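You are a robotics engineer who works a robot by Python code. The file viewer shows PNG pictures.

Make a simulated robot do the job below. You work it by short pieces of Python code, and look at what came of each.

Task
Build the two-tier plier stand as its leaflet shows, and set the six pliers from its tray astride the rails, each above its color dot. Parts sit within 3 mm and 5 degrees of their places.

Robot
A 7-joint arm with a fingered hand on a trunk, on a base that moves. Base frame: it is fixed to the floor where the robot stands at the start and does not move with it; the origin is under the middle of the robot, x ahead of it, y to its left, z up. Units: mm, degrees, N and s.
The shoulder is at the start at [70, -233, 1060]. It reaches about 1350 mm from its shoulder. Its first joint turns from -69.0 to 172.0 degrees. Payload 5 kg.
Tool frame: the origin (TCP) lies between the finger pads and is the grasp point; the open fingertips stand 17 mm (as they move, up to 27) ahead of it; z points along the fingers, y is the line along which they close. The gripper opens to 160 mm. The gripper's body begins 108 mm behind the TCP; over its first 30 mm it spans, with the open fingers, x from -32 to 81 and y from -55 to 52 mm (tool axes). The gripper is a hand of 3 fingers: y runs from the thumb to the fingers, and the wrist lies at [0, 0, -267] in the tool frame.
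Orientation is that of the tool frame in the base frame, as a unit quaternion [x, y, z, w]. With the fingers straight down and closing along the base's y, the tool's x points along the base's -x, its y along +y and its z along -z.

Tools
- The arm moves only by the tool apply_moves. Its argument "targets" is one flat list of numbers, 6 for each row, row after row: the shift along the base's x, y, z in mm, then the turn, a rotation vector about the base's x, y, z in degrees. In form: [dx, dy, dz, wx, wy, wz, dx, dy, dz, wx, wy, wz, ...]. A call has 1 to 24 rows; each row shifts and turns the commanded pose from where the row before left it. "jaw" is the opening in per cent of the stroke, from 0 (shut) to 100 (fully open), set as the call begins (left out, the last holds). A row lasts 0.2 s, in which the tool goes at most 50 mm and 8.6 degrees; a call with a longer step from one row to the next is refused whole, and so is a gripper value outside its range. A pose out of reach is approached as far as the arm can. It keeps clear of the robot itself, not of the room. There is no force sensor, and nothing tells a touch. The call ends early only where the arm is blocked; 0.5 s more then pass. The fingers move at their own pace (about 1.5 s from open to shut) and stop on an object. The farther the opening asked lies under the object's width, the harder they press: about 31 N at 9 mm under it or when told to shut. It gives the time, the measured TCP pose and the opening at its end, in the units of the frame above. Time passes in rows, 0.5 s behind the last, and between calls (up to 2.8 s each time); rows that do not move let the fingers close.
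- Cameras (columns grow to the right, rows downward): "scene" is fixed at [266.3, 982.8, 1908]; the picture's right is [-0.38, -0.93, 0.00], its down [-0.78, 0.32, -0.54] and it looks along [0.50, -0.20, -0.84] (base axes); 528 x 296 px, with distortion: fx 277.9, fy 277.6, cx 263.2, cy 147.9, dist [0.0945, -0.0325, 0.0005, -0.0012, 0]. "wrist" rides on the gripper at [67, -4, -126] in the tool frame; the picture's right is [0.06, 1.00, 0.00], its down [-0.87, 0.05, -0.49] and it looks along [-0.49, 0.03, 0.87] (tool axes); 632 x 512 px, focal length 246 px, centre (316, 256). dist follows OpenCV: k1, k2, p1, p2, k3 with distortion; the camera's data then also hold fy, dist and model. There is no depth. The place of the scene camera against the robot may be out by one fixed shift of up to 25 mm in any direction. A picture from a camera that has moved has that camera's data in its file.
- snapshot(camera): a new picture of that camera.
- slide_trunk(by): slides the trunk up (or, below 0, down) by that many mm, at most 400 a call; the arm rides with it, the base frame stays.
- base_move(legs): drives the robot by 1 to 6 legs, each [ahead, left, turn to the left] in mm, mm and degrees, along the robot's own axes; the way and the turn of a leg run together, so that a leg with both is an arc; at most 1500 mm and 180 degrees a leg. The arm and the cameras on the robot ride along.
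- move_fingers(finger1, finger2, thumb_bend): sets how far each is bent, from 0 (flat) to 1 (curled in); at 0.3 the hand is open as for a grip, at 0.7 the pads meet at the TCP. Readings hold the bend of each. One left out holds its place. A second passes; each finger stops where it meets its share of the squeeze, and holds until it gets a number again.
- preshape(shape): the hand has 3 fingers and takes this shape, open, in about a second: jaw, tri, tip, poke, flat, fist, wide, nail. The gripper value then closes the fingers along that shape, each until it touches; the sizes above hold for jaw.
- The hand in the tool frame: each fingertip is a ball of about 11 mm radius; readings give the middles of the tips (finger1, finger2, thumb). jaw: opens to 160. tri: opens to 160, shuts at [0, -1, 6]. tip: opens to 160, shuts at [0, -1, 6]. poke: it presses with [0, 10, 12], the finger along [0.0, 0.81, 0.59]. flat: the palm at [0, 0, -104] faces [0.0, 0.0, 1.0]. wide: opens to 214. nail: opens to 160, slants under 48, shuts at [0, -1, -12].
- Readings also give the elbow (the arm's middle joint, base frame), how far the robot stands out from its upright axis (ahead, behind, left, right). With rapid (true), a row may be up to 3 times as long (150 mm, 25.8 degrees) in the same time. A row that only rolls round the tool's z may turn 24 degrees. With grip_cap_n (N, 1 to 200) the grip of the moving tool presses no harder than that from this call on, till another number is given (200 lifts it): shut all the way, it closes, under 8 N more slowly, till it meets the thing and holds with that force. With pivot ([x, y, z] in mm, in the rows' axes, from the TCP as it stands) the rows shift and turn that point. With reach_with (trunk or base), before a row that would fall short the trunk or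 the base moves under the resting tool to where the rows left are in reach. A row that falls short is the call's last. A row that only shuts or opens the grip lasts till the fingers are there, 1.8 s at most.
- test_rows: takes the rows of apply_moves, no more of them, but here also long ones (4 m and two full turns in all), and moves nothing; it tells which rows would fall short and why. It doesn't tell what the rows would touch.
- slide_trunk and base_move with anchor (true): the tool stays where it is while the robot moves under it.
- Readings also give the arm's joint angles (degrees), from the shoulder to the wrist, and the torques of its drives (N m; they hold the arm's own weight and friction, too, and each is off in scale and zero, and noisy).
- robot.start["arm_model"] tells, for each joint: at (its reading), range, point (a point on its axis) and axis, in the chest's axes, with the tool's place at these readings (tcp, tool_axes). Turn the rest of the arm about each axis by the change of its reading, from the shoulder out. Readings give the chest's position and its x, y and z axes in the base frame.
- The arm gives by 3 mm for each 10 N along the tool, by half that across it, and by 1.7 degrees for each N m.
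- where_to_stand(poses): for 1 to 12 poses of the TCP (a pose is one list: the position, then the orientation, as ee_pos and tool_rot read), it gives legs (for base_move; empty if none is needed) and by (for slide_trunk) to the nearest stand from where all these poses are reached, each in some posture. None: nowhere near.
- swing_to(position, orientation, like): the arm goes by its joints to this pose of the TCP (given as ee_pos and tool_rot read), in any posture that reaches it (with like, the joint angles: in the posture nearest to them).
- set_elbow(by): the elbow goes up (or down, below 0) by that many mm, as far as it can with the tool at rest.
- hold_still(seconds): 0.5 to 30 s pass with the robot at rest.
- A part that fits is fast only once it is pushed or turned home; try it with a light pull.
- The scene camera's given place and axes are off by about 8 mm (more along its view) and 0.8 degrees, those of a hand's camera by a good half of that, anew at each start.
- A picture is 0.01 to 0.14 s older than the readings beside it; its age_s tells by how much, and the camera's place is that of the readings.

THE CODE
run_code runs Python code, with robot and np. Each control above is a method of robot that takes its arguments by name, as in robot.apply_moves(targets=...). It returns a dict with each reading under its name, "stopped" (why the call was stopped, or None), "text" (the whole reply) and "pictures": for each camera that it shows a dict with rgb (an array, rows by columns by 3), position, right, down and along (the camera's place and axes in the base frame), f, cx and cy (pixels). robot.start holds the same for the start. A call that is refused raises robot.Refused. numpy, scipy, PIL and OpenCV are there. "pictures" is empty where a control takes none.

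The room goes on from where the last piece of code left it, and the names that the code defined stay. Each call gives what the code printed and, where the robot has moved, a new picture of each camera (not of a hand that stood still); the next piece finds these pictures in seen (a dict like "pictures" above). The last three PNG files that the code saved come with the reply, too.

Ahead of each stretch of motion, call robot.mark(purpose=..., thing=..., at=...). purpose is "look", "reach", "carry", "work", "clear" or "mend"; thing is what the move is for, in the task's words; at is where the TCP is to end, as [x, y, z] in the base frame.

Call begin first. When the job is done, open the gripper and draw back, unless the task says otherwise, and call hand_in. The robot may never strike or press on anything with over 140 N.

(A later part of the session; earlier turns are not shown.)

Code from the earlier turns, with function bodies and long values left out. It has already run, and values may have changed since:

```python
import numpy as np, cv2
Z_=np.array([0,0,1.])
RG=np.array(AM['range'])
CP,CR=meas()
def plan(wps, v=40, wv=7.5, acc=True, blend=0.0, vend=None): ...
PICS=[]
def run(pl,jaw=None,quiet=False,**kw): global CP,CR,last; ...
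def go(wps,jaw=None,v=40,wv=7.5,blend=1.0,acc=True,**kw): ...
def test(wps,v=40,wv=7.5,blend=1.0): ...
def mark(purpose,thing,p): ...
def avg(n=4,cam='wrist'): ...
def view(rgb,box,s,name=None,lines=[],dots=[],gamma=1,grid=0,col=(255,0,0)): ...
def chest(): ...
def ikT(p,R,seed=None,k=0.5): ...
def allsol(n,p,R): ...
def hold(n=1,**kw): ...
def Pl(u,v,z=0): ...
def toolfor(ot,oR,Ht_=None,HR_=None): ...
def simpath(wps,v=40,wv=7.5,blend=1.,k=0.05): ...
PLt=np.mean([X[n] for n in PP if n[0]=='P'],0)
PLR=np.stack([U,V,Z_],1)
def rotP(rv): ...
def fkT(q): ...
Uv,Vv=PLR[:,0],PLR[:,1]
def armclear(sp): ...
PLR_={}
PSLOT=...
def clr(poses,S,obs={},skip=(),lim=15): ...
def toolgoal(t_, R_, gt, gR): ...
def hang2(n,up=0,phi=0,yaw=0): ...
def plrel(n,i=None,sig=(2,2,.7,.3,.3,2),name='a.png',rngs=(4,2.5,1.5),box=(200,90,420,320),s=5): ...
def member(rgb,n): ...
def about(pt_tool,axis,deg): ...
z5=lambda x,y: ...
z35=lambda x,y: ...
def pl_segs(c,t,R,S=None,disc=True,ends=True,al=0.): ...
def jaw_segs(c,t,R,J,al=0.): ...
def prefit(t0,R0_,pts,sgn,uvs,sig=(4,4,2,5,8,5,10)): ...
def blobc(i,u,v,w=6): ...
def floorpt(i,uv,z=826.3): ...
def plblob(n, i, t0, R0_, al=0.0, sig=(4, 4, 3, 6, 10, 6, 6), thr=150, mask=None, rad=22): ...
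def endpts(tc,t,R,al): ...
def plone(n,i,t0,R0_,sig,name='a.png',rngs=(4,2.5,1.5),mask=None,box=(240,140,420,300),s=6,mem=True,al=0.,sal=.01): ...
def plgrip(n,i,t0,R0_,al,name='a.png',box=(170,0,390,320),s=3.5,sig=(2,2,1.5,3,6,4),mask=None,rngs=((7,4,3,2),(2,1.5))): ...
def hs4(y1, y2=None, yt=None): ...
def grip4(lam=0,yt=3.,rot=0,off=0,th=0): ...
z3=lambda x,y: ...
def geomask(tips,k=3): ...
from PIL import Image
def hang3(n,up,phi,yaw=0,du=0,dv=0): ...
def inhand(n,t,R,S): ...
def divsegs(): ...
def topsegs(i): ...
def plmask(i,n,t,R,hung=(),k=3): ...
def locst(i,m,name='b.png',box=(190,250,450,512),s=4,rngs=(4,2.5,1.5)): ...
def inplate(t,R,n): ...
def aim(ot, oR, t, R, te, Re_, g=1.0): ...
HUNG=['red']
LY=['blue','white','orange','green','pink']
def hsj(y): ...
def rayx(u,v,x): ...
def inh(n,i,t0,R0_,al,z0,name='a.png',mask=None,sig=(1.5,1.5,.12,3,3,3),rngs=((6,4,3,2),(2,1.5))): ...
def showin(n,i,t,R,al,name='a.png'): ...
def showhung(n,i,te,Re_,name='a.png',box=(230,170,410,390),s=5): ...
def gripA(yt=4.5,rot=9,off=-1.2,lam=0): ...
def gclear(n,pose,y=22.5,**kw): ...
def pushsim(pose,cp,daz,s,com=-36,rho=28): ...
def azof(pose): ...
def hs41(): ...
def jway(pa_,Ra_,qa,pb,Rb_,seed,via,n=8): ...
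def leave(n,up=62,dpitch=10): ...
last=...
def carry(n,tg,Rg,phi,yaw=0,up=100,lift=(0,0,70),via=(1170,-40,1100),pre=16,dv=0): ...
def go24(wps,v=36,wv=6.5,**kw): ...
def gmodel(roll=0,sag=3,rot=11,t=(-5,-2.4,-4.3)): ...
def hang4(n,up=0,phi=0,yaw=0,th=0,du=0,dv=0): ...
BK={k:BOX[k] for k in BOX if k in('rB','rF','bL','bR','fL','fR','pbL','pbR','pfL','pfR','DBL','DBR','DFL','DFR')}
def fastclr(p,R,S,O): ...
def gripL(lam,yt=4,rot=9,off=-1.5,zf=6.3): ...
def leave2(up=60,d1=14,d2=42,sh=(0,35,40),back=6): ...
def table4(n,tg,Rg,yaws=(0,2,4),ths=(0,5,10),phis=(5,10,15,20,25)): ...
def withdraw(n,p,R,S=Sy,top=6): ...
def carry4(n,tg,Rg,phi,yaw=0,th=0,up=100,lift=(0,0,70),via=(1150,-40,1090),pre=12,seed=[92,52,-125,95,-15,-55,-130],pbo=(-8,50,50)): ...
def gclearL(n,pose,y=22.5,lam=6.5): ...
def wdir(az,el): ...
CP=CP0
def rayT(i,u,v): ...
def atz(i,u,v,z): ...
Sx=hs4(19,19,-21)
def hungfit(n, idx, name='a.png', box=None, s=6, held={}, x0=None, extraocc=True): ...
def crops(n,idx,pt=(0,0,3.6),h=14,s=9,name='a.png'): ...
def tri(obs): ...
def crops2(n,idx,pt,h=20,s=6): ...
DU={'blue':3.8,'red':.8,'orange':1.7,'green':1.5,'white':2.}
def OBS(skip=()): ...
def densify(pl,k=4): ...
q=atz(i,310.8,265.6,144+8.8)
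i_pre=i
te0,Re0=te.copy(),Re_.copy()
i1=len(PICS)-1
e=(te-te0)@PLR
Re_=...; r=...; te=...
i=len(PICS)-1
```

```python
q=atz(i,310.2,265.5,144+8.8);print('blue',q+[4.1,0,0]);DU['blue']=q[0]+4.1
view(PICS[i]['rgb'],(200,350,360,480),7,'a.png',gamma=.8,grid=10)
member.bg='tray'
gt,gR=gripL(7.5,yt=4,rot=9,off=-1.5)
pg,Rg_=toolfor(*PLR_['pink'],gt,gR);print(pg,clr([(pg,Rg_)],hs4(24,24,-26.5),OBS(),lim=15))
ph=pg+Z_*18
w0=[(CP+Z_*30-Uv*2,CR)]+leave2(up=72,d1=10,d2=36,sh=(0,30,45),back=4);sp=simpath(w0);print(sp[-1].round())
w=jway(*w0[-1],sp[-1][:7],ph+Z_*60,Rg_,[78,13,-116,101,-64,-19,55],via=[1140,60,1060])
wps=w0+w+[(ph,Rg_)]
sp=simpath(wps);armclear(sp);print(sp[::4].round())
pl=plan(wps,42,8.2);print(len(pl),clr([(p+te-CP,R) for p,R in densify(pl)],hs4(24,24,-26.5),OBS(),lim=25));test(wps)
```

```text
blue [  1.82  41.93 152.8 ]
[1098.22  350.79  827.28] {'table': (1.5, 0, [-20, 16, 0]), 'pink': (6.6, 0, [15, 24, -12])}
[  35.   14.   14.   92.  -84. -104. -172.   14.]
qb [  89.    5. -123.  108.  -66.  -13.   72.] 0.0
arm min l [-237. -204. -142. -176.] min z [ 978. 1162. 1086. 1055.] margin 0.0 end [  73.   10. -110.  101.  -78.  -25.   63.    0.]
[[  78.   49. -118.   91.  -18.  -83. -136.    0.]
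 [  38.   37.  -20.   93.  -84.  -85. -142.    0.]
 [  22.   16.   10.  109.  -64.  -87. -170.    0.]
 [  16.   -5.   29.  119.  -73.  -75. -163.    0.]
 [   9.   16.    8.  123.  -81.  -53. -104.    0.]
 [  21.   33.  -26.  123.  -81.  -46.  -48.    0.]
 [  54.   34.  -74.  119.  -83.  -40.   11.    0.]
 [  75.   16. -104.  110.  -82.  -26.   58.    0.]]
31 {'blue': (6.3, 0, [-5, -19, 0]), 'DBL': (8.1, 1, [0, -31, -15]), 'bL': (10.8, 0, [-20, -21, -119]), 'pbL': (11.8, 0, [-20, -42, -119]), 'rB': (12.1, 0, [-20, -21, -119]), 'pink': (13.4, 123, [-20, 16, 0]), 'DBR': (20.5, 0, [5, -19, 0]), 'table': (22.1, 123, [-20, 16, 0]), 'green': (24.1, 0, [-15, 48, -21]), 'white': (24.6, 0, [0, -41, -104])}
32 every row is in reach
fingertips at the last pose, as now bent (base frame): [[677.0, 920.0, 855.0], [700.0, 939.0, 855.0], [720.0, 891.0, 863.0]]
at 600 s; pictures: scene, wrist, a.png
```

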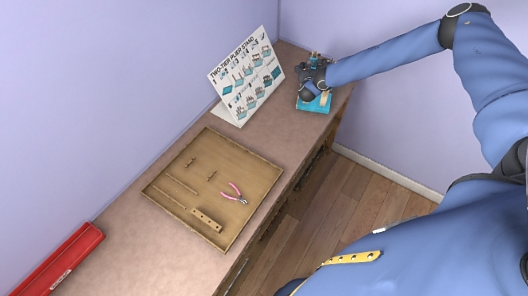

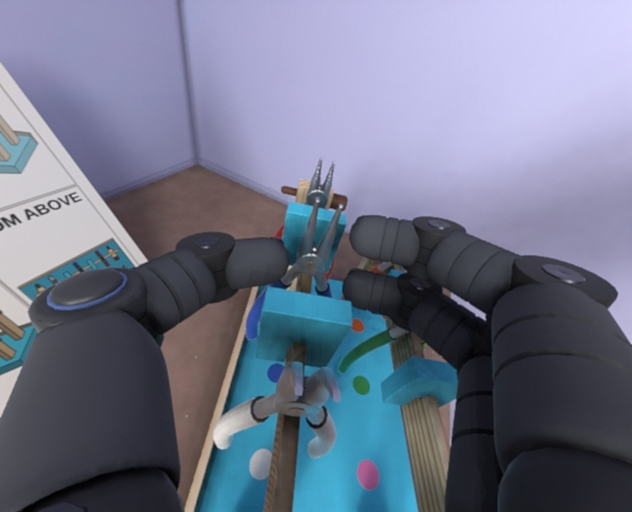

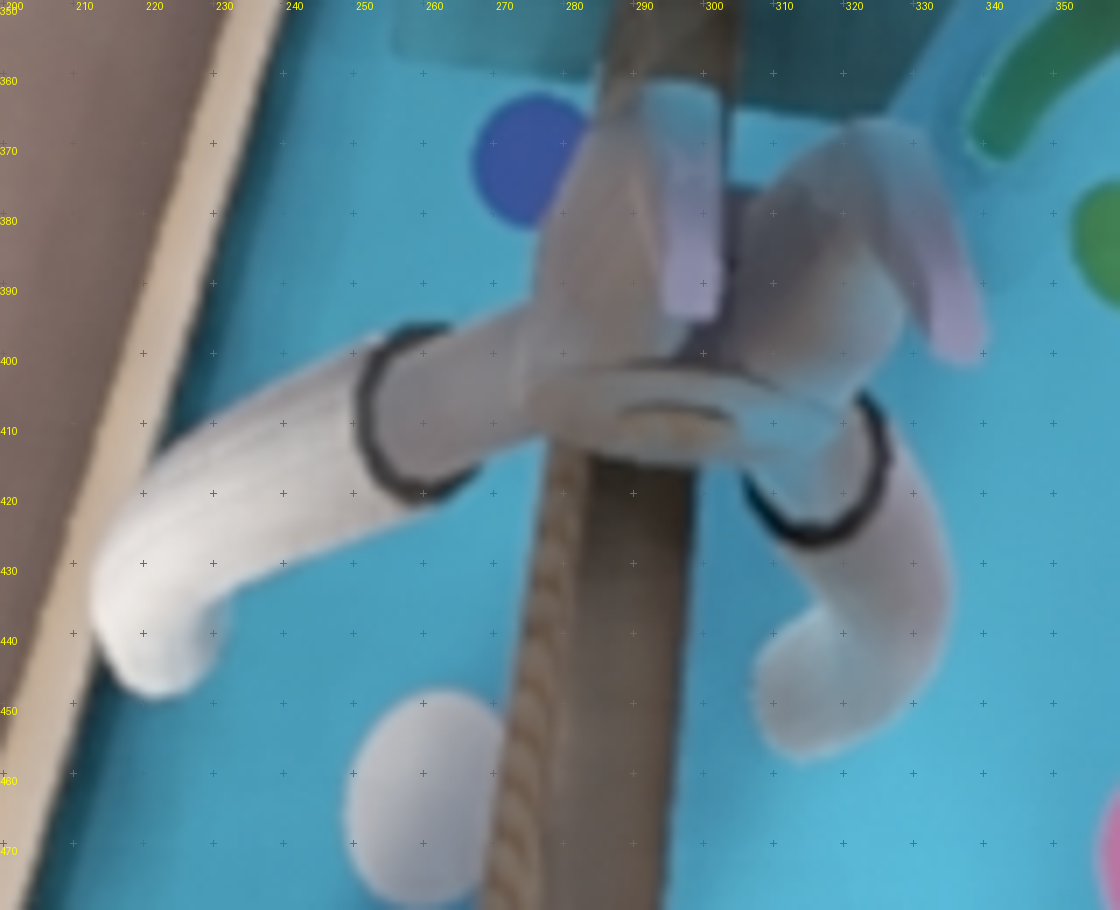

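```python
print('white',atz(i,296,410.5,152.8)+[4.1+66.1,0,0],atz(i,260,408.5,133.1)+[66.1,0,0],atz(i,316,414,133.1)+[66.1,0,0])
w0=[(CP+Z_*30-Uv*1,CR),(CP+Z_*75-Uv*2,rotP([0,4,0])@CR)];sp=simpath(w0);print(sp[-1].round())
for via in([1140,40,1090],[1160,0,1100],[1180,0,1080]):
    w=jway(*w0[-1],sp[-1][:7],ph+Z_*60,Rg_,[84,13,-122,105,-60,-15,60],via=via,n=10)
    wps=w0+w+[(ph,Rg_)]
    s2=simpath(wps);armclear(s2);print(s2[::5].round())
    pl=plan(wps,42,8.2);print(len(pl),clr([(p+te-CP,R) for p,R in densify(pl)],hs4(24,24,-26.5),OBS(),lim=25))
```

```text
white [  1.71  42.09 152.8 ] [  1.84  53.28 133.1 ] [  2.37  31.05 133.1 ]
[  74.   54. -102.   96.  -29.  -82. -138.    0.]
qb [  89.    5. -123.  108.  -66.  -13.   72.] 0.0
arm min l [-244. -132. -103. -153.] min z [1143. 1162. 1085. 1055.] margin 0.0 end [  74.   10. -112.  101.  -76.  -23.   64.    0.]
[[  78.   49. -118.   91.  -18.  -83. -136.    0.]
 [  58.   59.  -78.  111.  -30.  -78. -129.    0.]
 [  38.   46.  -40.  121.  -84.  -70.  -71.    0.]
 [  68.   45.  -80.  125.  -83.  -46.  -13.    0.]
 [  78.   28.  -99.  119.  -81.  -31.   35.    0.]
 [  75.   10. -111.  103.  -77.  -23.   65.    0.]]
25 {'blue': (6.4, 0, [-5, -19, 0]), 'DBL': (8.3, 0, [0, -31, -15]), 'bL': (10.8, 0, [-20, -21, -119]), 'pbL': (11.7, 0, [-20, -42, -119]), 'rB': (12.1, 0, [-20, -21, -119]), 'pink': (13.4, 99, [-20, 16, 0]), 'DBR': (20.4, 0, [5, -19, 0]), 'table': (22.1, 99, [-20, 16, 0]), 'green': (24.1, 0, [-15, 48, -21]), 'white': (24.5, 0, [0, -41, -104])}
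qb [  89.    5. -123.  108.  -66.  -13.   72.] 0.0
arm min l [-244. -132. -103. -153.] min z [1231. 1162. 1086. 1055.] margin 1.0 end [  74.   10. -112.  101.  -77.  -24.   64.    0.]
[[  78.   49. -118.   91.  -18.  -83. -136.    0.]
 [  60.   59.  -79.  109.  -31.  -76. -128.    0.]
 [  39.   48.  -39.  118.  -76.  -66.  -79.    0.]
 [  64.   46.  -72.  121.  -83.  -44.  -19.    0.]
 [  77.   29.  -97.  117.  -81.  -29.   34.    0.]
 [  75.   10. -111.  103.  -78.  -23.   65.    0.]]
26 {'blue': (6.4, 0, [-5, -19, 0]), 'DBL': (8.3, 0, [0, -31, -15]), 'bL': (10.7, 0, [-20, -21, -119]), 'pbL': (11.7, 0, [-20, -42, -119]), 'rB': (12.0, 0, [-20, -21, -119]), 'pink': (13.4, 103, [-20, 16, 0]), 'DBR': (20.4, 0, [5, -19, 0]), 'table': (22.1, 103, [-20, 16, 0]), 'green': (24.1, 0, [-15, 48, -21]), 'white': (24.5, 0, [0, -41, -104])}
qb [  89.    5. -123.  108.  -66.  -13.   72.] 0.0
arm min l [-243. -132. -103. -153.] min z [1223. 1162. 1085. 1055.] margin 1.0 end [  74.   10. -111.  101.  -77.  -24.   63.    0.]
[[  78.   49. -118.   91.  -18.  -83. -136.    0.]
 [  62.   58.  -82.  108.  -29.  -75. -128.    0.]
 [  40.   49.  -43.  115.  -68.  -66.  -85.    0.]
 [  59.   44.  -67.  118.  -83.  -47.  -24.    0.]
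 [  75.   29.  -95.  115.  -82.  -31.   31.    0.]
 [  75.   10. -110.  103.  -78.  -23.   64.    0.]]
26 {'blue': (6.4, 0, [-5, -19, 0]), 'DBL': (8.3, 0, [0, -31, -15]), 'bL': (10.7, 0, [-20, -21, -119]), 'pbL': (11.6, 0, [-20, -42, -119]), 'rB': (12.0, 0, [-20, -21, -119]), 'pink': (13.4, 103, [-20, 16, 0]), 'DBR': (20.4, 0, [5, -19, 0]), 'table': (22.1, 103, [-20, 16, 0]), 'green': (24.0, 0, [-15, 48, -21]), 'white': (24.5, 0, [0, -41, -104])}
at 600 s; pictures: none, as the robot has not moved
```

```python
import inspect
test(wps)
sp=simpath(wps);print(sp.round())
print(pg,Rg_)
```

```text
27 every row is in reach
fingertips at the last pose, as now bent (base frame): [[677.0, 920.0, 855.0], [700.0, 939.0, 855.0], [720.0, 891.0, 863.0]]
[[  78.   49. -118.   91.  -18.  -83. -136.    0.]
 [  77.   52. -111.   94.  -23.  -83. -137.    0.]
 [  73.   55. -100.   99.  -28.  -81. -137.    0.]
 [  70.   57.  -95.  102.  -27.  -79. -135.    0.]
 [  67.   58.  -90.  105.  -27.  -77. -132.    0.]
 [  62.   58.  -82.  108.  -29.  -75. -128.    0.]
 [  56.   58.  -73.  110.  -33.  -73. -123.    0.]
 [  50.   57.  -64.  112.  -40.  -72. -115.    0.]
 [  46.   55.  -55.  113.  -49.  -70. -107.    0.]
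 [  42.   52.  -48.  114.  -58.  -68.  -97.    0.]
 [  40.   49.  -43.  115.  -68.  -66.  -85.    0.]
 [  40.   46.  -42.  116.  -76.  -64.  -73.    0.]
 [  42.   45.  -43.  116.  -82.  -60.  -60.    0.]
 [  48.   45.  -51.  117.  -83.  -56.  -48.    0.]
 [  53.   45.  -59.  118.  -83.  -51.  -35.    0.]
 [  59.   44.  -67.  118.  -83.  -47.  -24.    0.]
 [  63.   42.  -73.  118.  -83.  -43.  -12.    0.]
 [  67.   40.  -80.  118.  -83.  -40.   -1.    0.]
 [  70.   36.  -85.  117.  -82.  -37.   10.    0.]
 [  73.   33.  -91.  116.  -82.  -34.   21.    0.]
 [  75.   29.  -95.  115.  -82.  -31.   31.    0.]
 [  77.   24. -100.  113.  -81.  -28.   41.    0.]
 [  78.   19. -103.  111.  -81.  -25.   51.    0.]
 [  78.   14. -107.  109.  -81.  -23.   60.    0.]
 [  77.   11. -109.  105.  -80.  -22.   65.    0.]
 [  75.   10. -110.  103.  -78.  -23.   64.    0.]
 [  74.   10. -111.  101.  -77.  -24.   63.    0.]]
[1098.22  350.79  827.28] [[-1.   -0.09  0.01]
 [-0.09  0.99 -0.14]
 [ 0.   -0.14 -0.99]]
at 600 s; pictures: scene, wrist
```

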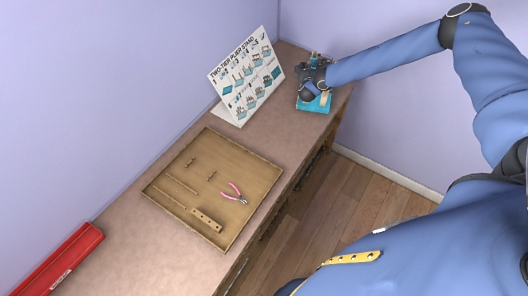

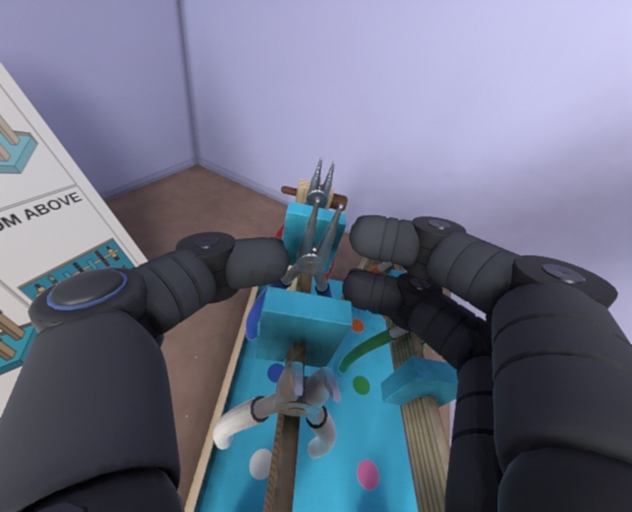

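```python
mark('reach','pink pliers',pg)
go24(wps)
n='pink'
i=avg();print(i)
```

```text
rows 24 1.3
t 605.1 pos [1096.19  350.29  843.5 ] err [-2.03 -0.5  -1.78] rot err [0.09 0.22 0.5 ] gap 25.2 q [80.0, 7.2, -120.8, 102.7, -68.2, -19.7, 65.8] stopped None
pic 254
{'position': array([1029.57,  354.46,  970.1 ]), 'right': array([-0.16,  0.98, -0.13]), 'down': array([0.86, 0.2 , 0.48]), 'along': array([ 0.49, -0.04, -0.87]), 'f': 245.9, 'cx': 316.0, 'cy': 256.0, 'age_s': 0.106, 'rgb': array([[[143, 119, 107],
        [140, 116, 105],
        [138, 115, 103],
        ...,
        [227, 180, 140],
        [227, 180, 141],
        [227, 179, 140]],

       [[143, 119, 107],
        [141, 117, 105],
        [138, 115, 103],
        ...,
        [227, 180, 140],
        [228, 181, 142],
        [229, 182, 142]],

       [[143, 118, 108],
        [141, 116, 106],
        [138, 114, 103],
        ...,
        [225, 178, 139],
        [227, 180, 141],
        [229, 182, 143]],

       ...,

       [[ 44,  44,  52],
        [ 44,  44,  52],
        [ 43,  43,  51],
        ...,
        [ 39,  35,  37],
        [ 39,  35,  37],
        [ 39,  35,  37]],

       [[ 44,  43,  51],
        [ 44,  44,  52],
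        [ 44,  44,  52],
        ...,
        [ 40,  36,  38],
        [ 40,  36,  38],
        [ 40,  35,  38]],

       [[ 44,  44,  51],
        [ 43,  43,  51],
        [ 44,  44,  52],
        ...,
        [ 40,  36,  37],
        [ 40,  36,  38],
        [ 40,  36,  38]]], shape=(512, 632, 3), dtype=uint8), 'tp': array([1096.19,  350.29,  843.5 ]), 'tR': array([[-1.  , -0.1 ,  0.01],
       [-0.1 ,  0.99, -0.13],
       [ 0.01, -0.13, -0.99]]), 'cam': 'wrist', 'tips': array([[ 15.1,  23.4, -12. ],
       [-16.2,  23.8, -13.1],
       [ -0.2, -25.8, -12.3]])}
at 605 s; pictures: scene, wrist
```

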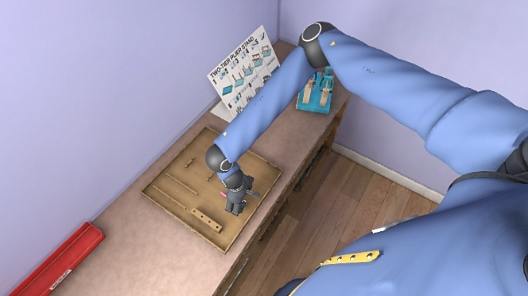

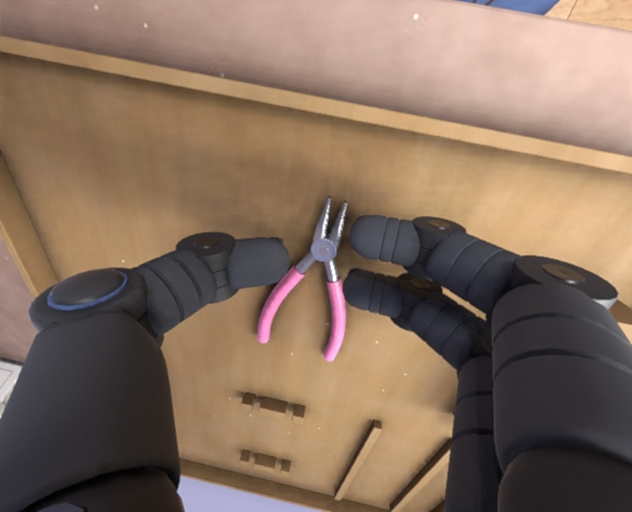

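```python
i=254
t_,R_=plrel(n,i,box=(200,150,430,400),s=4,rngs=(7,5,3,1.5),sig=(3,3,1,.3,.3,2))
dp,dR=toolgoal(t_,R_,gt,gR);print(t_,R_,gt,gR,dp,dR)
```

```text
d [ 1.12  0.93 -0.79 -0.26  0.07 -0.05  0.32] hinge 0.0 n [68, 18] ends [-0.4 -0. ]
plier at [1101.36  351.83  829.71] az 176.0 | f1 [19.  23.8 23.3] f2 [24.7 -7.  24.1] thumb [-26.6   0.6  29.9]
[-5.51  3.99 13.91] [[-0.16  0.99  0.01]
 [ 0.98  0.16 -0.13]
 [-0.13 -0.01 -0.99]] [-3.95 -0.93 -3.21] [[-0.16  0.99 -0.  ]
 [ 0.98  0.16 -0.13]
 [-0.13 -0.02 -0.99]] [  1.23   2.76 -17.67] [[ 1.    0.01 -0.01]
 [-0.01  1.   -0.  ]
 [ 0.01  0.    1.  ]]
at 605 s; pictures: a.png
```

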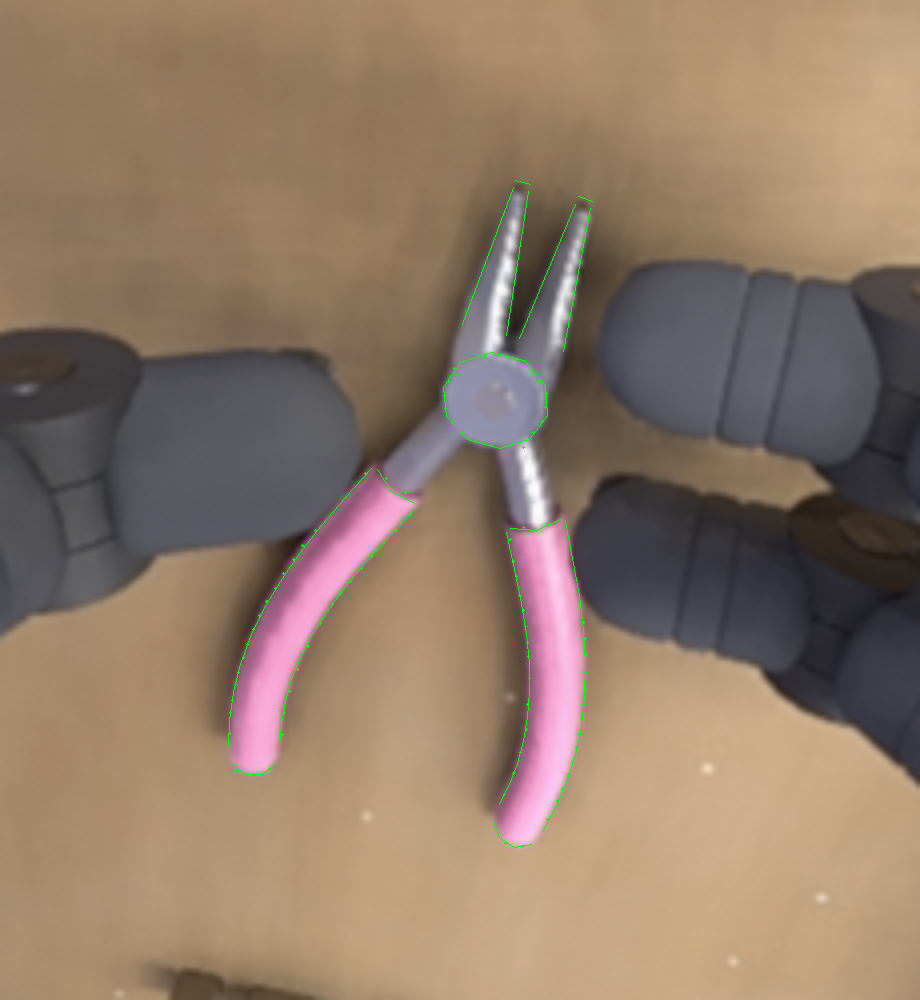

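```python
go([(CP+dp+np.array([-.8,-.2,-.7]),dR@CR)],v=5)
avg();i=len(PICS)-1
t_,R_=plrel(n,i,box=(200,150,430,400),s=4,rngs=(7,5,3,1.5),sig=(3,3,1,.3,.3,2))
dp,dR=toolgoal(t_,R_,gt,gR);print(t_,gt,dp)
```

```text
t 607.4 pos [1096.01  349.68  828.1 ] err [-2.64 -3.67  1.19] rot err [0.4  0.52 0.28] gap 25.2 q [78.6, 7.4, -121.1, 101.4, -66.9, -20.7, 64.9] stopped None
pic 255
d [-0.84 -0.09 -1.   -0.47  0.12 -0.05  0.31] hinge 0.0 n [84, 18] ends [-0.7 -0.8]
plier at [1101.39  350.99  829.5 ] az 176.0 | f1 [20.2 24.3  7.3] f2 [25.6 -6.6  8.1] thumb [-25.6   1.5  13.5]
[-5.77  0.72 -2.01] [-3.95 -0.93 -3.21] [ 1.72  1.61 -1.44]
at 607 s; pictures: scene, wrist, a.png
```

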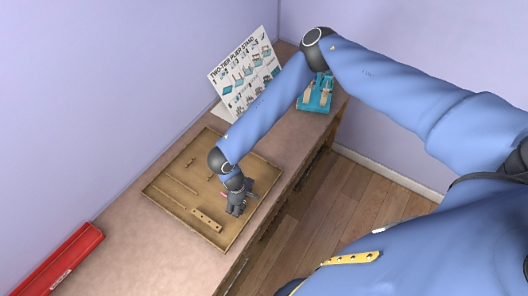

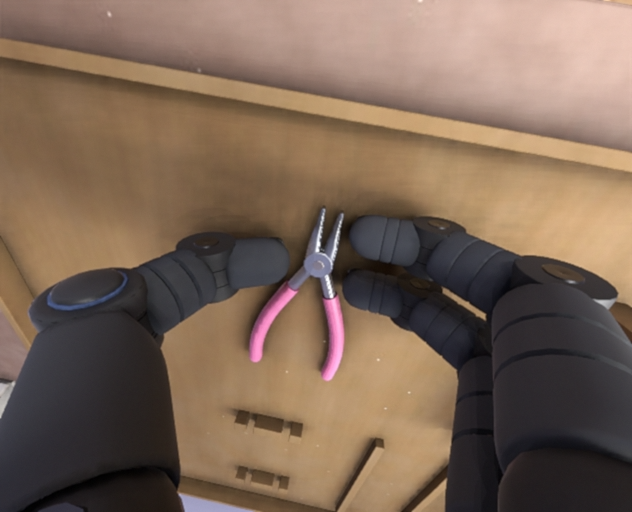

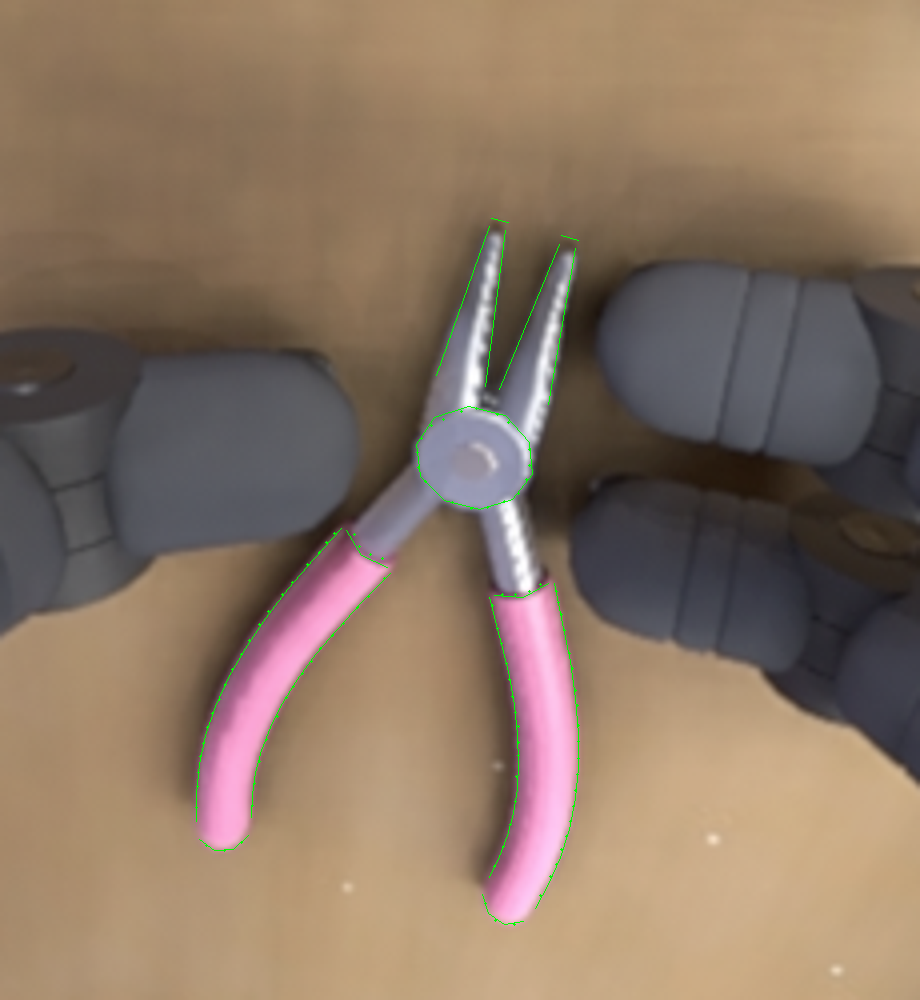

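```python
z=np.array([0,0,1.])
p1=CP+np.array([-.3,-.6,-.3]);p2=CP+np.array([-.6,-1.2,-.6])
run([(p1,CR),(p2,CR)]+[(p2,CR)]*4,jaw=0,grip_cap_n=8)
avg();i=len(PICS)-1
print(PICS[i]['tips'])
t_,R_=plrel(n,i,box=(200,150,430,400),s=4,rngs=(7,5,3,1.5),sig=(3,3,1,.3,.3,2));print(t_,R_)
```

```text
t 609.4 pos [1095.61  348.75  827.3 ] err [-2.45 -3.41  0.99] rot err [0.4  0.52 0.28] gap 8.7 q [78.6, 7.5, -121.2, 101.5, -66.9, -20.8, 64.9] stopped None
pic 256
[[ 15.5  14.5 -10.9]
 [-15.2  14.4 -11.3]
 [  0.  -18.  -12.2]]
d [-4.24 -0.88 -0.32 -0.61  0.11  1.6   0.28] hinge 0.0 n [75, 11] ends [-1.  -0.6]
plier at [1101.97  346.7   830.18] az 177.6 | f1 [14.8 23.6  6.9] f2 [18.7 -6.9  7. ] thumb [-15.    4.1  12.1]
[-6.09 -2.24 -2.05] [[-0.13  0.99  0.01]
 [ 0.98  0.13 -0.12]
 [-0.12 -0.01 -0.99]]
at 609 s; pictures: scene, wrist, a.png
```

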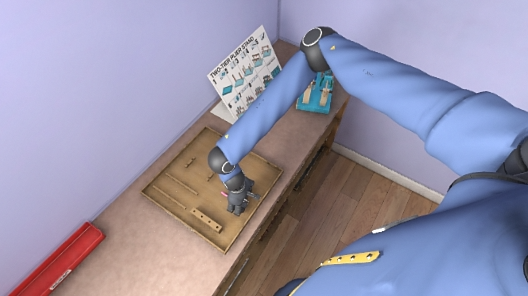

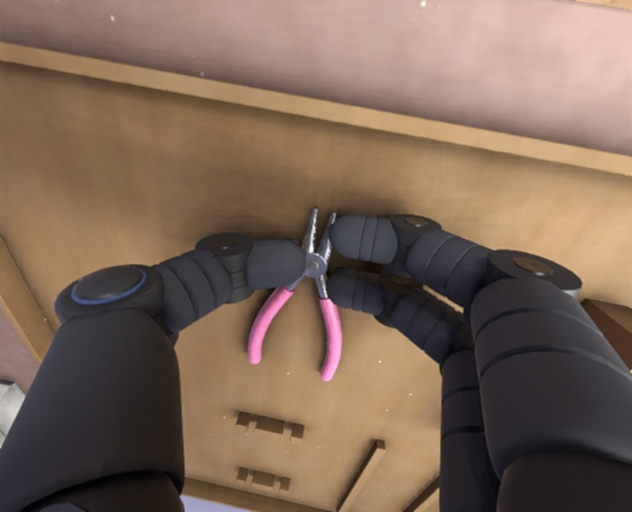

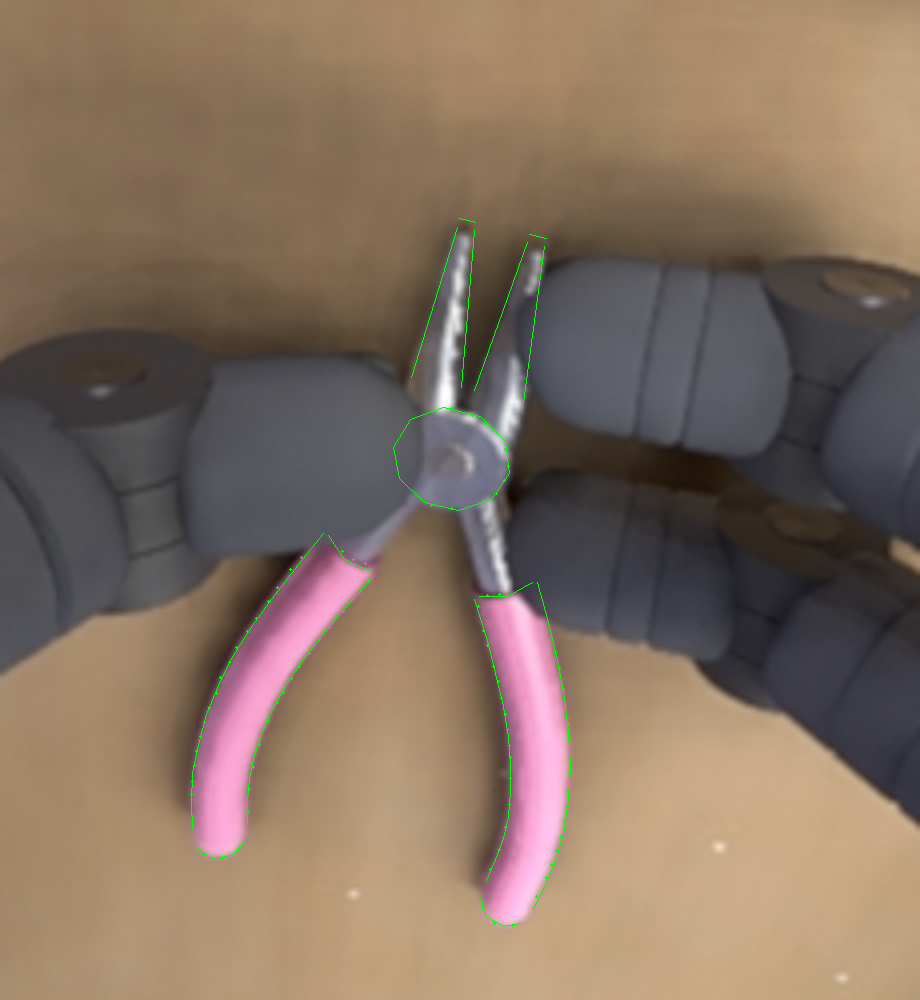

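```python
mark('carry','pink pliers',Pl(*PSLOT['pink']))
p0_=CP.copy()
run([(p0_+z*h_,CR) for h_ in (.7,1.4,3,7,13,19,24,26)])
avg();i=len(PICS)-1
print(PICS[i]['tips'])
tg,Rg,al=inh(n,i,t_,R_,0,-2.0,rngs=((9,6,4,3,2),(2,1.5)));print(tg,Rg,al)
```

```text
t 611.4 pos [1095.45  350.8   853.2 ] err [-2.61 -1.36  0.89] rot err [0.09 0.24 0.29] gap 8.7 q [80.2, 7.7, -119.9, 103.8, -68.9, -20.1, 66.9] stopped None
pic 257
[[ 14.4  14.  -12. ]
 [-15.2  14.4 -11.3]
 [  0.  -18.  -12.2]]
d [ 0.07  0.26 -0.    1.11  0.46  0.07  0.28] hinge 0.6 n [71, 10] ends [-0.4  0.2]
d [ 0.    0.03 -0.01 -0.06 -0.06 -0.    0.27] hinge 0.6 n [72, 11] ends [-1.1  0.1]
world [1101.88  349.61  856.49] pitch 0.2 roll -0.8 tips in plier [[14.5, 22.3, 7.8], [18.6, -7.0, 7.3], [-15.2, 4.1, 12.0]]
[-5.84 -2.13 -2.  ] [[-0.13  0.99 -0.01]
 [ 0.99  0.12 -0.12]
 [-0.12 -0.02 -0.99]] 0.6085692226704944
at 611 s; pictures: scene, wrist, a.png
```

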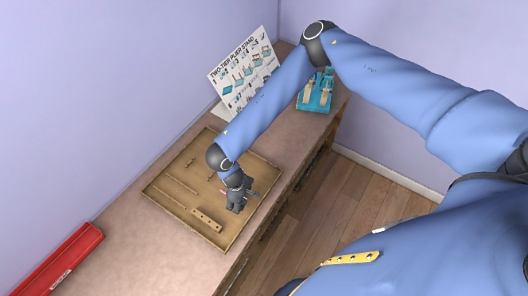

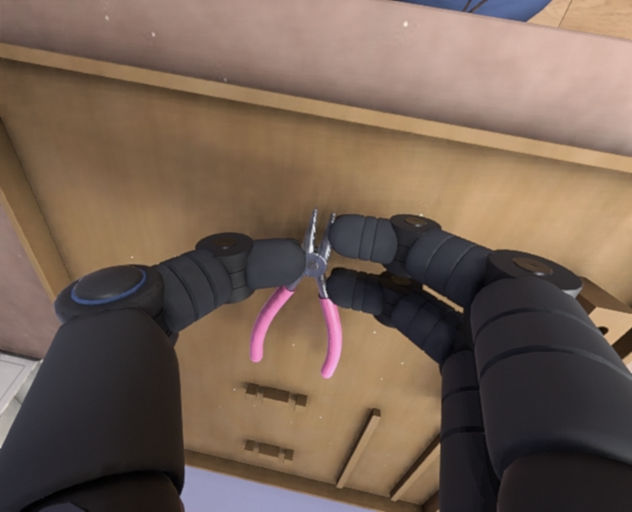

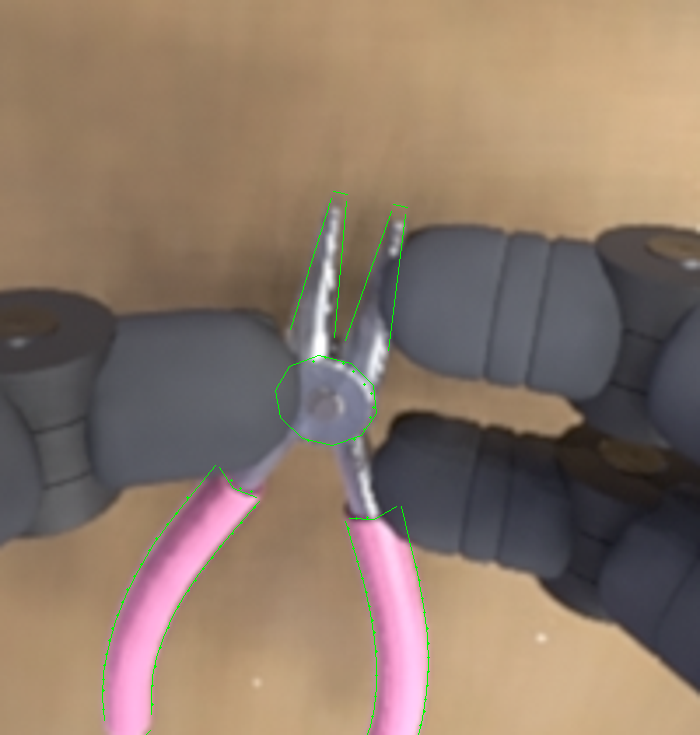

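```python
if n in LY: LY.remove(n)
tp=PICS[i]['tips']
S0=hs4(14.2,14.4,-18.)
O={m:OBS()[m] for m in HUNG}
table4(n,tg,Rg,yaws=(0,4,8,11),ths=(0,5,10),phis=(-5,0,5,10,15,20))
```

```text
0 0 [(-5, '1.1', 'pbL'), (0, '-2.0', 'pbL'), (5, '-5.8', 'pbL'), (10, '-9.3', 'pbL'), (15, '-11.2', 'pbL'), (20, '-11.6', 'pbL')]
0 5 [(-5, '-1.5', 'pbL'), (0, '-4.8', 'pbL'), (5, '-7.8', 'pbL'), (10, '-9.4', 'pbL'), (15, '-10.2', 'pbL'), (20, '-10.3', 'pbL')]
0 10 [(-5, '-2.9', 'pbL'), (0, '-5.5', 'pbL'), (5, '-7.0', 'pbL'), (10, '-8.2', 'pbL'), (15, '-8.6', 'pbL'), (20, '-10.6', 'pbL')]
4 0 [(-5, '2.4', 'pfL'), (0, '0.1', 'pbL'), (5, '-2.3', 'pbL'), (10, '-4.9', 'pbL'), (15, '-6.4', 'pbL'), (20, '-7.6', 'pbL')]
4 5 [(-5, '1.4', 'pbL'), (0, '-1.1', 'pbL'), (5, '-3.0', 'pbL'), (10, '-4.6', 'pbL'), (15, '-5.9', 'pbL'), (20, '-6.8', 'pbL')]
4 10 [(-5, '0.8', 'pbL'), (0, '-0.7', 'pbL'), (5, '-2.2', 'pbL'), (10, '-3.6', 'pbL'), (15, '-4.8', 'pbL'), (20, '-5.6', 'pbL')]
8 0 [(-5, '1.6', 'pfL'), (0, '3.2', 'pbL'), (5, '0.9', 'pbL'), (10, '-0.5', 'pbL'), (15, '-1.6', 'pbL'), (20, '-3.0', 'pbL')]
8 5 [(-5, '4.0', 'pfL'), (0, '2.6', 'pbL'), (5, '1.1', 'pbL'), (10, '0.3', 'pbL'), (15, '-1.1', 'pbL'), (20, '-2.4', 'pbL')]
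8 10 [(-5, '4.8', 'pbL'), (0, '3.2', 'pbL'), (5, '2.4', 'pbL'), (10, '1.2', 'pbL'), (15, '-0.2', 'pbL'), (20, '-1.2', 'pbL')]
11 0 [(-5, '1.0', 'pfL'), (0, '3.8', 'pfL'), (5, '3.7', 'pbL'), (10, '2.3', 'pbL'), (15, '1.8', 'pbL'), (20, '0.6', 'pbL')]
11 5 [(-5, '3.0', 'pfL'), (0, '5.6', 'pbL'), (5, '4.0', 'pbL'), (10, '3.4', 'pbL'), (15, '2.5', 'pbL'), (20, '1.1', 'pbL')]
11 10 [(-5, '4.6', 'fL'), (0, '6.2', 'pbL'), (5, '5.4', 'pbL'), (10, '4.8', 'pbL'), (15, '3.4', 'pbL'), (20, '2.2', 'pbL')]
at 611 s; pictures: none, as the robot has not moved
```

```python
print(PSLOT[n],{k_:( ((v_[0]-PLt)@PLR).round(1),v_[2] if len(v_)>2 else v_[1]) for k_,v_ in BK.items() if k_ in('pbL','pfL','fL','bL')})
for cand in [(0,8,5),(0,8,10),(-5,8,5),(-5,8,10),(0,10,5),(0,10,8),(0,11,10),(-3,10,7),(5,11,10)]:
    phi,yaw,th=cand
    p_,Rr=toolfor(*hang4(n,0,phi,yaw,th,du=-1),tg,Rg)
    q_,e_,_=ikT(p_,Rr,[85,50,-122,95,-15,-75,-132],.3)
    print(cand,'closed',clr([(p_,Rr)],S0,O,lim=8),'\n   open',fastclr(p_,Rr,Sx,O),'q',q_.round(),round(e_,1))
    print('   descent',clr([toolfor(*hang4(n,u_,phi,yaw,th),tg,Rg) for u_ in range(105,4,-5)],inhand(n,tg,Rg,S0),OBS([n]),lim=6))
print(RG)
```

```text
(-66.1, -42, 106) {'bL': (array([-100.,   42.,   72.]), array([ 7., 15., 72.])), 'fL': (array([-100.,  -42.,   53.]), array([ 7., 15., 53.])), 'pfL': (array([-100.,  -43.,   96.]), array([ 7., 29.,  7.])), 'pbL': (array([-100.,   41.,  134.]), array([ 7., 29.,  7.]))}
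(0, 8, 5) closed {'pbL': (4.6, 0, [0, -51, -36]), 'fL': (5.7, 0, [0, -27, -17]), 'rF': (5.8, 0, [-20, 7, 0]), 'pfL': (6.3, 0, [0, -41, -23])} 
   open (np.float64(3.0), 'pbL') q [  81.   37. -147.   90.  -70. -101.  -50.] 0.0
   descent {'rF': (2.6, 20, [-20, -13, -1]), 'pbL': (3.8, 20, [0, -51, -36])}
(0, 8, 10) closed {'pbL': (5.3, 0, [0, -51, -36]), 'rF': (5.7, 0, [-20, 7, 0]), 'fL': (6.9, 0, [0, -27, -17])} 
   open (np.float64(3.5), 'pbL') q [  76.   42. -147.   87.   84.  -74. -172.] 153.4
   descent {'rF': (2.5, 20, [-20, -13, -1]), 'pbL': (5.4, 20, [0, -56, -42])}
(-5, 8, 5) closed {'pfL': (3.3, 0, [0, -46, -29]), 'fL': (3.5, 0, [0, -27, -17]), 'rF': (5.8, 0, [-20, 7, 0]), 'pbL': (6.6, 0, [0, -51, -36])} 
   open (np.float64(4.0), 'pfL') q [  79.   37. -146.   89.  -62. -106.  -59.] 0.0
   descent {'rF': (2.5, 20, [-20, -13, -1]), 'pbL': (4.8, 19, [0, -51, -36])}
(-5, 8, 10) closed {'fL': (4.7, 0, [0, -27, -17]), 'pfL': (5.5, 0, [0, -46, -29]), 'rF': (5.7, 0, [-20, 7, 0]), 'pbL': (6.8, 0, [0, -51, -36])} 
   open (np.float64(5.2), 'pbL') q [  78.   38. -146.   88.  -61. -107.  -55.] 0.0
   descent {'rF': (2.5, 20, [-20, -13, -1])}
(0, 10, 5) closed {'fL': (5.2, 0, [0, -27, -17]), 'rF': (5.7, 0, [-20, 7, 0]), 'pfL': (5.9, 0, [0, -46, -29]), 'pbL': (6.5, 0, [0, -51, -36])} 
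   open (np.float64(5.0), 'pbL') q [  76.   43. -147.   88.   84.  -71. -172.] 176.5
   descent {'rF': (2.5, 20, [-20, -13, -1]), 'pbL': (5.7, 20, [0, -51, -36])}
(0, 10, 8) closed {'rF': (5.6, 0, [-20, 7, 0]), 'fL': (6.0, 0, [0, -27, -17]), 'pbL': (6.8, 0, [0, -51, -36]), 'pfL': (7.4, 0, [0, -46, -29])} 
   open (np.float64(5.2), 'pbL') q [  75.   43. -147.   87.   84.  -71. -172.] 155.8
   descent {'rF': (2.5, 20, [-20, -13, -1])}
(0, 11, 10) closed {'rF': (5.4, 0, [-20, 7, 0]), 'fL': (6.3, 0, [0, -27, -17])} 
   open (np.float64(6.6), 'pbL') q [  74.   44. -147.   86.   84.  -69. -172.] 137.9
   descent {'rF': (2.4, 20, [-20, -13, -1])}
(-3, 10, 7) closed {'fL': (4.4, 0, [0, -27, -17]), 'pfL': (4.9, 0, [0, -46, -29]), 'rF': (5.6, 0, [-20, 7, 0]), 'pbL': (7.7, 0, [0, -51, -36])} 
   open (np.float64(5.0), 'fL') q [  75.   42. -147.   85.   84.  -72. -172.] 169.7
   descent {'rF': (2.5, 20, [-20, -13, -1])}
(5, 11, 10) closed {'rF': (5.4, 0, [-20, 7, 0]), 'pbL': (7.5, 0, [0, -51, -36])} 
   open (np.float64(5.7), 'pbL') q [  75.   46. -147.   90.   84.  -68. -172.] 134.4
   descent {'rF': (2.5, 20, [-20, -13, -1])}
[[ -66.  170.]
 [ -23.  147.]
 [-147.  147.]
 [   2.  144.]
 [ -84.   84.]
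 [-115.  115.]
 [-172.  172.]]
at 611 s; pictures: none, as the robot has not moved
```

```python
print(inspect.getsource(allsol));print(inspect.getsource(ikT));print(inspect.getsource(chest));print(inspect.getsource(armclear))
print({k_:v_ for k_,v_ in last.items() if k_ not in('pictures','text')})
for cand in [(0,8,5),(0,8,10),(0,10,5),(0,10,8),(0,11,10),(5,11,10),(10,11,10)]:
    phi,yaw,th=cand
    p_,Rr=toolfor(*hang4(n,0,phi,yaw,th,du=-1),tg,Rg)
    print(cand,p_,Rr[:,2]);r_=allsol(p_,Rr);print(r_)
```

```text
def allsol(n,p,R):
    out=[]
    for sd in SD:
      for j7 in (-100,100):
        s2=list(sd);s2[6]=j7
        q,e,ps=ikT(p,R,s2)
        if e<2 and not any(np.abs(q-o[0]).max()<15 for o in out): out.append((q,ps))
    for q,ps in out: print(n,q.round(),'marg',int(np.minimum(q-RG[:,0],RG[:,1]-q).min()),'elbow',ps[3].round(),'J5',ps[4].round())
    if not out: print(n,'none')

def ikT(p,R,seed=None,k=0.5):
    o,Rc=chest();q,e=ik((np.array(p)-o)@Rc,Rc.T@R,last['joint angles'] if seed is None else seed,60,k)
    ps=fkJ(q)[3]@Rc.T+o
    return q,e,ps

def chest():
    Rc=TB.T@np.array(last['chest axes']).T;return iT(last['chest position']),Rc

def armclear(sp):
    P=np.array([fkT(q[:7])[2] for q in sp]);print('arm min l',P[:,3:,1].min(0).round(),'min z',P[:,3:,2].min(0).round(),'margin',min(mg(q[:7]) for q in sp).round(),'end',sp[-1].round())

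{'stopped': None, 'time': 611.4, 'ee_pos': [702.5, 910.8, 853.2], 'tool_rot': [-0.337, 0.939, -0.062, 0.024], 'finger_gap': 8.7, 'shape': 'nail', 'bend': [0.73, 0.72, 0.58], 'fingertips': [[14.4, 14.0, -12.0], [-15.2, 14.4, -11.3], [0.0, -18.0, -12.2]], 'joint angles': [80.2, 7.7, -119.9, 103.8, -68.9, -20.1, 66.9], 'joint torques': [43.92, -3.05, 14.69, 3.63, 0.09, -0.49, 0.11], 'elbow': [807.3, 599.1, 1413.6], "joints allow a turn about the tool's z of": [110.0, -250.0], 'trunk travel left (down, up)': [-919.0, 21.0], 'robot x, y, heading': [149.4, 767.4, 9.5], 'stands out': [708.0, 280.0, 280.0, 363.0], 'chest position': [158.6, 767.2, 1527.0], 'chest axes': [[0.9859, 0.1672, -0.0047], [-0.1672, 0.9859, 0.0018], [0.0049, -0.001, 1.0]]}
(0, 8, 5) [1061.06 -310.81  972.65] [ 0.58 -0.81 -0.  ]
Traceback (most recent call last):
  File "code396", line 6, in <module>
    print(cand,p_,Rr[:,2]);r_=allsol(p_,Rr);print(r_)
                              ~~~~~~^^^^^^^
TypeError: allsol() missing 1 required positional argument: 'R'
at 611 s; pictures: none, as the robot has not moved
```

```python
print(fkT(np.array(last['joint angles']))[2].round())
for cand in [(0,10,8),(5,11,10)]:
  phi,yaw,th=cand
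  p_,Rr=toolfor(*hang4(n,0,phi,yaw,th,du=-1),tg,Rg)
  for dz in (0,100,200,300):
    allsol(f'{cand} dz{dz}',p_+z*dz,Rr)
```

```text
[[ 565.  382. 1527.]
 [ 528.  302. 1527.]
 [ 668.  212. 1498.]
 [1008.   31. 1412.]
 [1119.  389. 1209.]
 [1089.  387. 1119.]
 [1090.  380. 1065.]]
(0, 10, 8) dz0 [  80.   37. -147.   89.  -75. -103.  -42.] marg 0 elbow [ 802. -176. 1411.] J5 [ 964.  -74. 1030.]
(0, 10, 8) dz0 [ -4.  15.   3.  95.  25.  -7. 103.] marg 37 elbow [464. 172. 983.] J5 [840. -27. 956.]
(0, 10, 8) dz0 [ 55. -23. 119.  91. -66. -29.  39.] marg 0 elbow [ 993.  295. 1209.] J5 [877. -13. 939.]
(0, 10, 8) dz0 [  0.  36. -26.  93.  50. -17. 121.] marg 34 elbow [ 426.   -1. 1064.] J5 [833. -37. 943.]
(0, 10, 8) dz0 [  9.  46. -46.  91.  62. -25. 129.] marg 22 elbow [ 447.  -84. 1125.] J5 [827. -47. 935.]
(0, 10, 8) dz100 [  90.   42. -147.  101.  -75. -104.  -49.] marg 0 elbow [ 763. -208. 1493.] J5 [ 958.  -80. 1138.]
(0, 10, 8) dz100 [ -4.  17.   4. 105.  25. -17. 101.] marg 38 elbow [458. 151. 989.] J5 [ 840.  -31. 1039.]
(0, 10, 8) dz100 [ 68. -23. 128. 101. -71. -39.  40.] marg 0 elbow [1044.  274. 1304.] J5 [ 891.  -14. 1030.]
(0, 10, 8) dz100 [  1.  43. -26. 103.  52. -27. 118.] marg 32 elbow [ 413.  -48. 1102.] J5 [ 832.  -45. 1029.]
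(0, 10, 8) dz100 [ 11.  52. -46. 102.  63. -34. 125.] marg 20 elbow [ 435. -125. 1173.] J5 [ 828.  -56. 1024.]
(0, 10, 8) dz200 [ 100.   47. -147.  110.  -79. -102.  -52.] marg 0 elbow [ 720. -226. 1565.] J5 [ 954.  -79. 1241.]
(0, 10, 8) dz200 [ -2.  19.   5. 113.  25. -28.  98.] marg 30 elbow [469. 123. 997.] J5 [ 843.  -38. 1123.]
(0, 10, 8) dz200 [ 78. -23. 132. 110. -73. -47.  40.] marg 0 elbow [1074.  262. 1396.] J5 [ 902.  -16. 1124.]
(0, 10, 8) dz200 [  4.  49. -27. 112.  54. -37. 115.] marg 30 elbow [ 411.  -95. 1146.] J5 [ 834.  -55. 1116.]
(0, 10, 8) dz200 [ 18.  59. -51. 111.  66. -43. 122.] marg 17 elbow [ 437. -172. 1238.] J5 [ 830.  -66. 1113.]
(0, 10, 8) dz300 [  3.  21.   6. 120.  25. -39.  96.] marg 24 elbow [ 498.   87. 1008.] J5 [ 850.  -45. 1208.]
(0, 10, 8) dz300 [ 10.  55. -29. 119.  55. -47. 114.] marg 25 elbow [ 419. -145. 1203.] J5 [ 838.  -66. 1204.]
(0, 10, 8) dz300 [ 34.  67. -65. 118.  70. -53. 122.] marg 14 elbow [ 451. -220. 1330.] J5 [ 833.  -80. 1203.]
(5, 11, 10) dz0 [ -4.  14.   6.  97.  21. -12. 106.] marg 37 elbow [465. 178. 982.] J5 [834. -34. 972.]
(5, 11, 10) dz0 [ 58. -23. 121.  93. -64. -34.  41.] marg 0 elbow [1005.  290. 1227.] J5 [879. -16. 959.]
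(5, 11, 10) dz0 [  0.  39. -27.  95.  48. -23. 126.] marg 36 elbow [ 417.  -22. 1081.] J5 [825. -47. 961.]
(5, 11, 10) dz0 [ 16.  52. -58.  93.  63. -34. 138.] marg 21 elbow [ 458. -131. 1174.] J5 [816. -64. 954.]
(5, 11, 10) dz100 [ -4.  16.   6. 107.  21. -23. 104.] marg 37 elbow [463. 157. 987.] J5 [ 835.  -39. 1056.]
(5, 11, 10) dz100 [ 70. -23. 128. 103. -68. -44.  41.] marg 0 elbow [1051.  271. 1321.] J5 [ 892.  -17. 1051.]
(5, 11, 10) dz100 [  2.  46. -29. 105.  50. -33. 125.] marg 33 elbow [ 406.  -75. 1128.] J5 [ 824.  -57. 1047.]
(5, 11, 10) dz100 [ 21.  59. -61. 104.  65. -42. 135.] marg 19 elbow [ 451. -173. 1236.] J5 [ 817.  -73. 1043.]
(5, 11, 10) dz200 [ -1.  18.   8. 115.  20. -33. 102.] marg 29 elbow [479. 130. 993.] J5 [ 839.  -45. 1139.]
(5, 11, 10) dz200 [ -2.  33.  -6. 114.  34. -37. 111.] marg 29 elbow [ 421.   16. 1055.] J5 [ 833.  -53. 1137.]
(5, 11, 10) dz200 [ 81. -23. 132. 112. -69. -52.  40.] marg 0 elbow [1079.  260. 1417.] J5 [ 904.  -19. 1147.]
(5, 11, 10) dz200 [  6.  54. -31. 113.  52. -43. 124.] marg 30 elbow [ 406. -127. 1185.] J5 [ 825.  -68. 1135.]
(5, 11, 10) dz200 [ 33.  66. -70. 112.  67. -51. 134.] marg 17 elbow [ 455. -213. 1313.] J5 [ 819.  -84. 1134.]
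(5, 11, 10) dz300 [  4.  20.   9. 121.  20. -45. 100.] marg 23 elbow [ 513.   96. 1004.] J5 [ 846.  -53. 1224.]
(5, 11, 10) dz300 [  3.  35.  -3. 121.  32. -47. 109.] marg 23 elbow [ 445.  -13. 1068.] J5 [ 839.  -62. 1224.]
(5, 11, 10) dz300 [ 93. -23. 135. 119. -65. -59.  33.] marg 0 elbow [1089.  255. 1526.] J5 [ 919.  -21. 1250.]
(5, 11, 10) dz300 [ 14.  62. -35. 120.  52. -54. 126.] marg 24 elbow [ 413. -178. 1257.] J5 [ 827.  -83. 1225.]
(5, 11, 10) dz300 [ 51.  72. -84. 119.  65. -59. 136.] marg 18 elbow [ 456. -241. 1398.] J5 [ 820.  -98. 1229.]
at 611 s; pictures: none, as the robot has not moved
```

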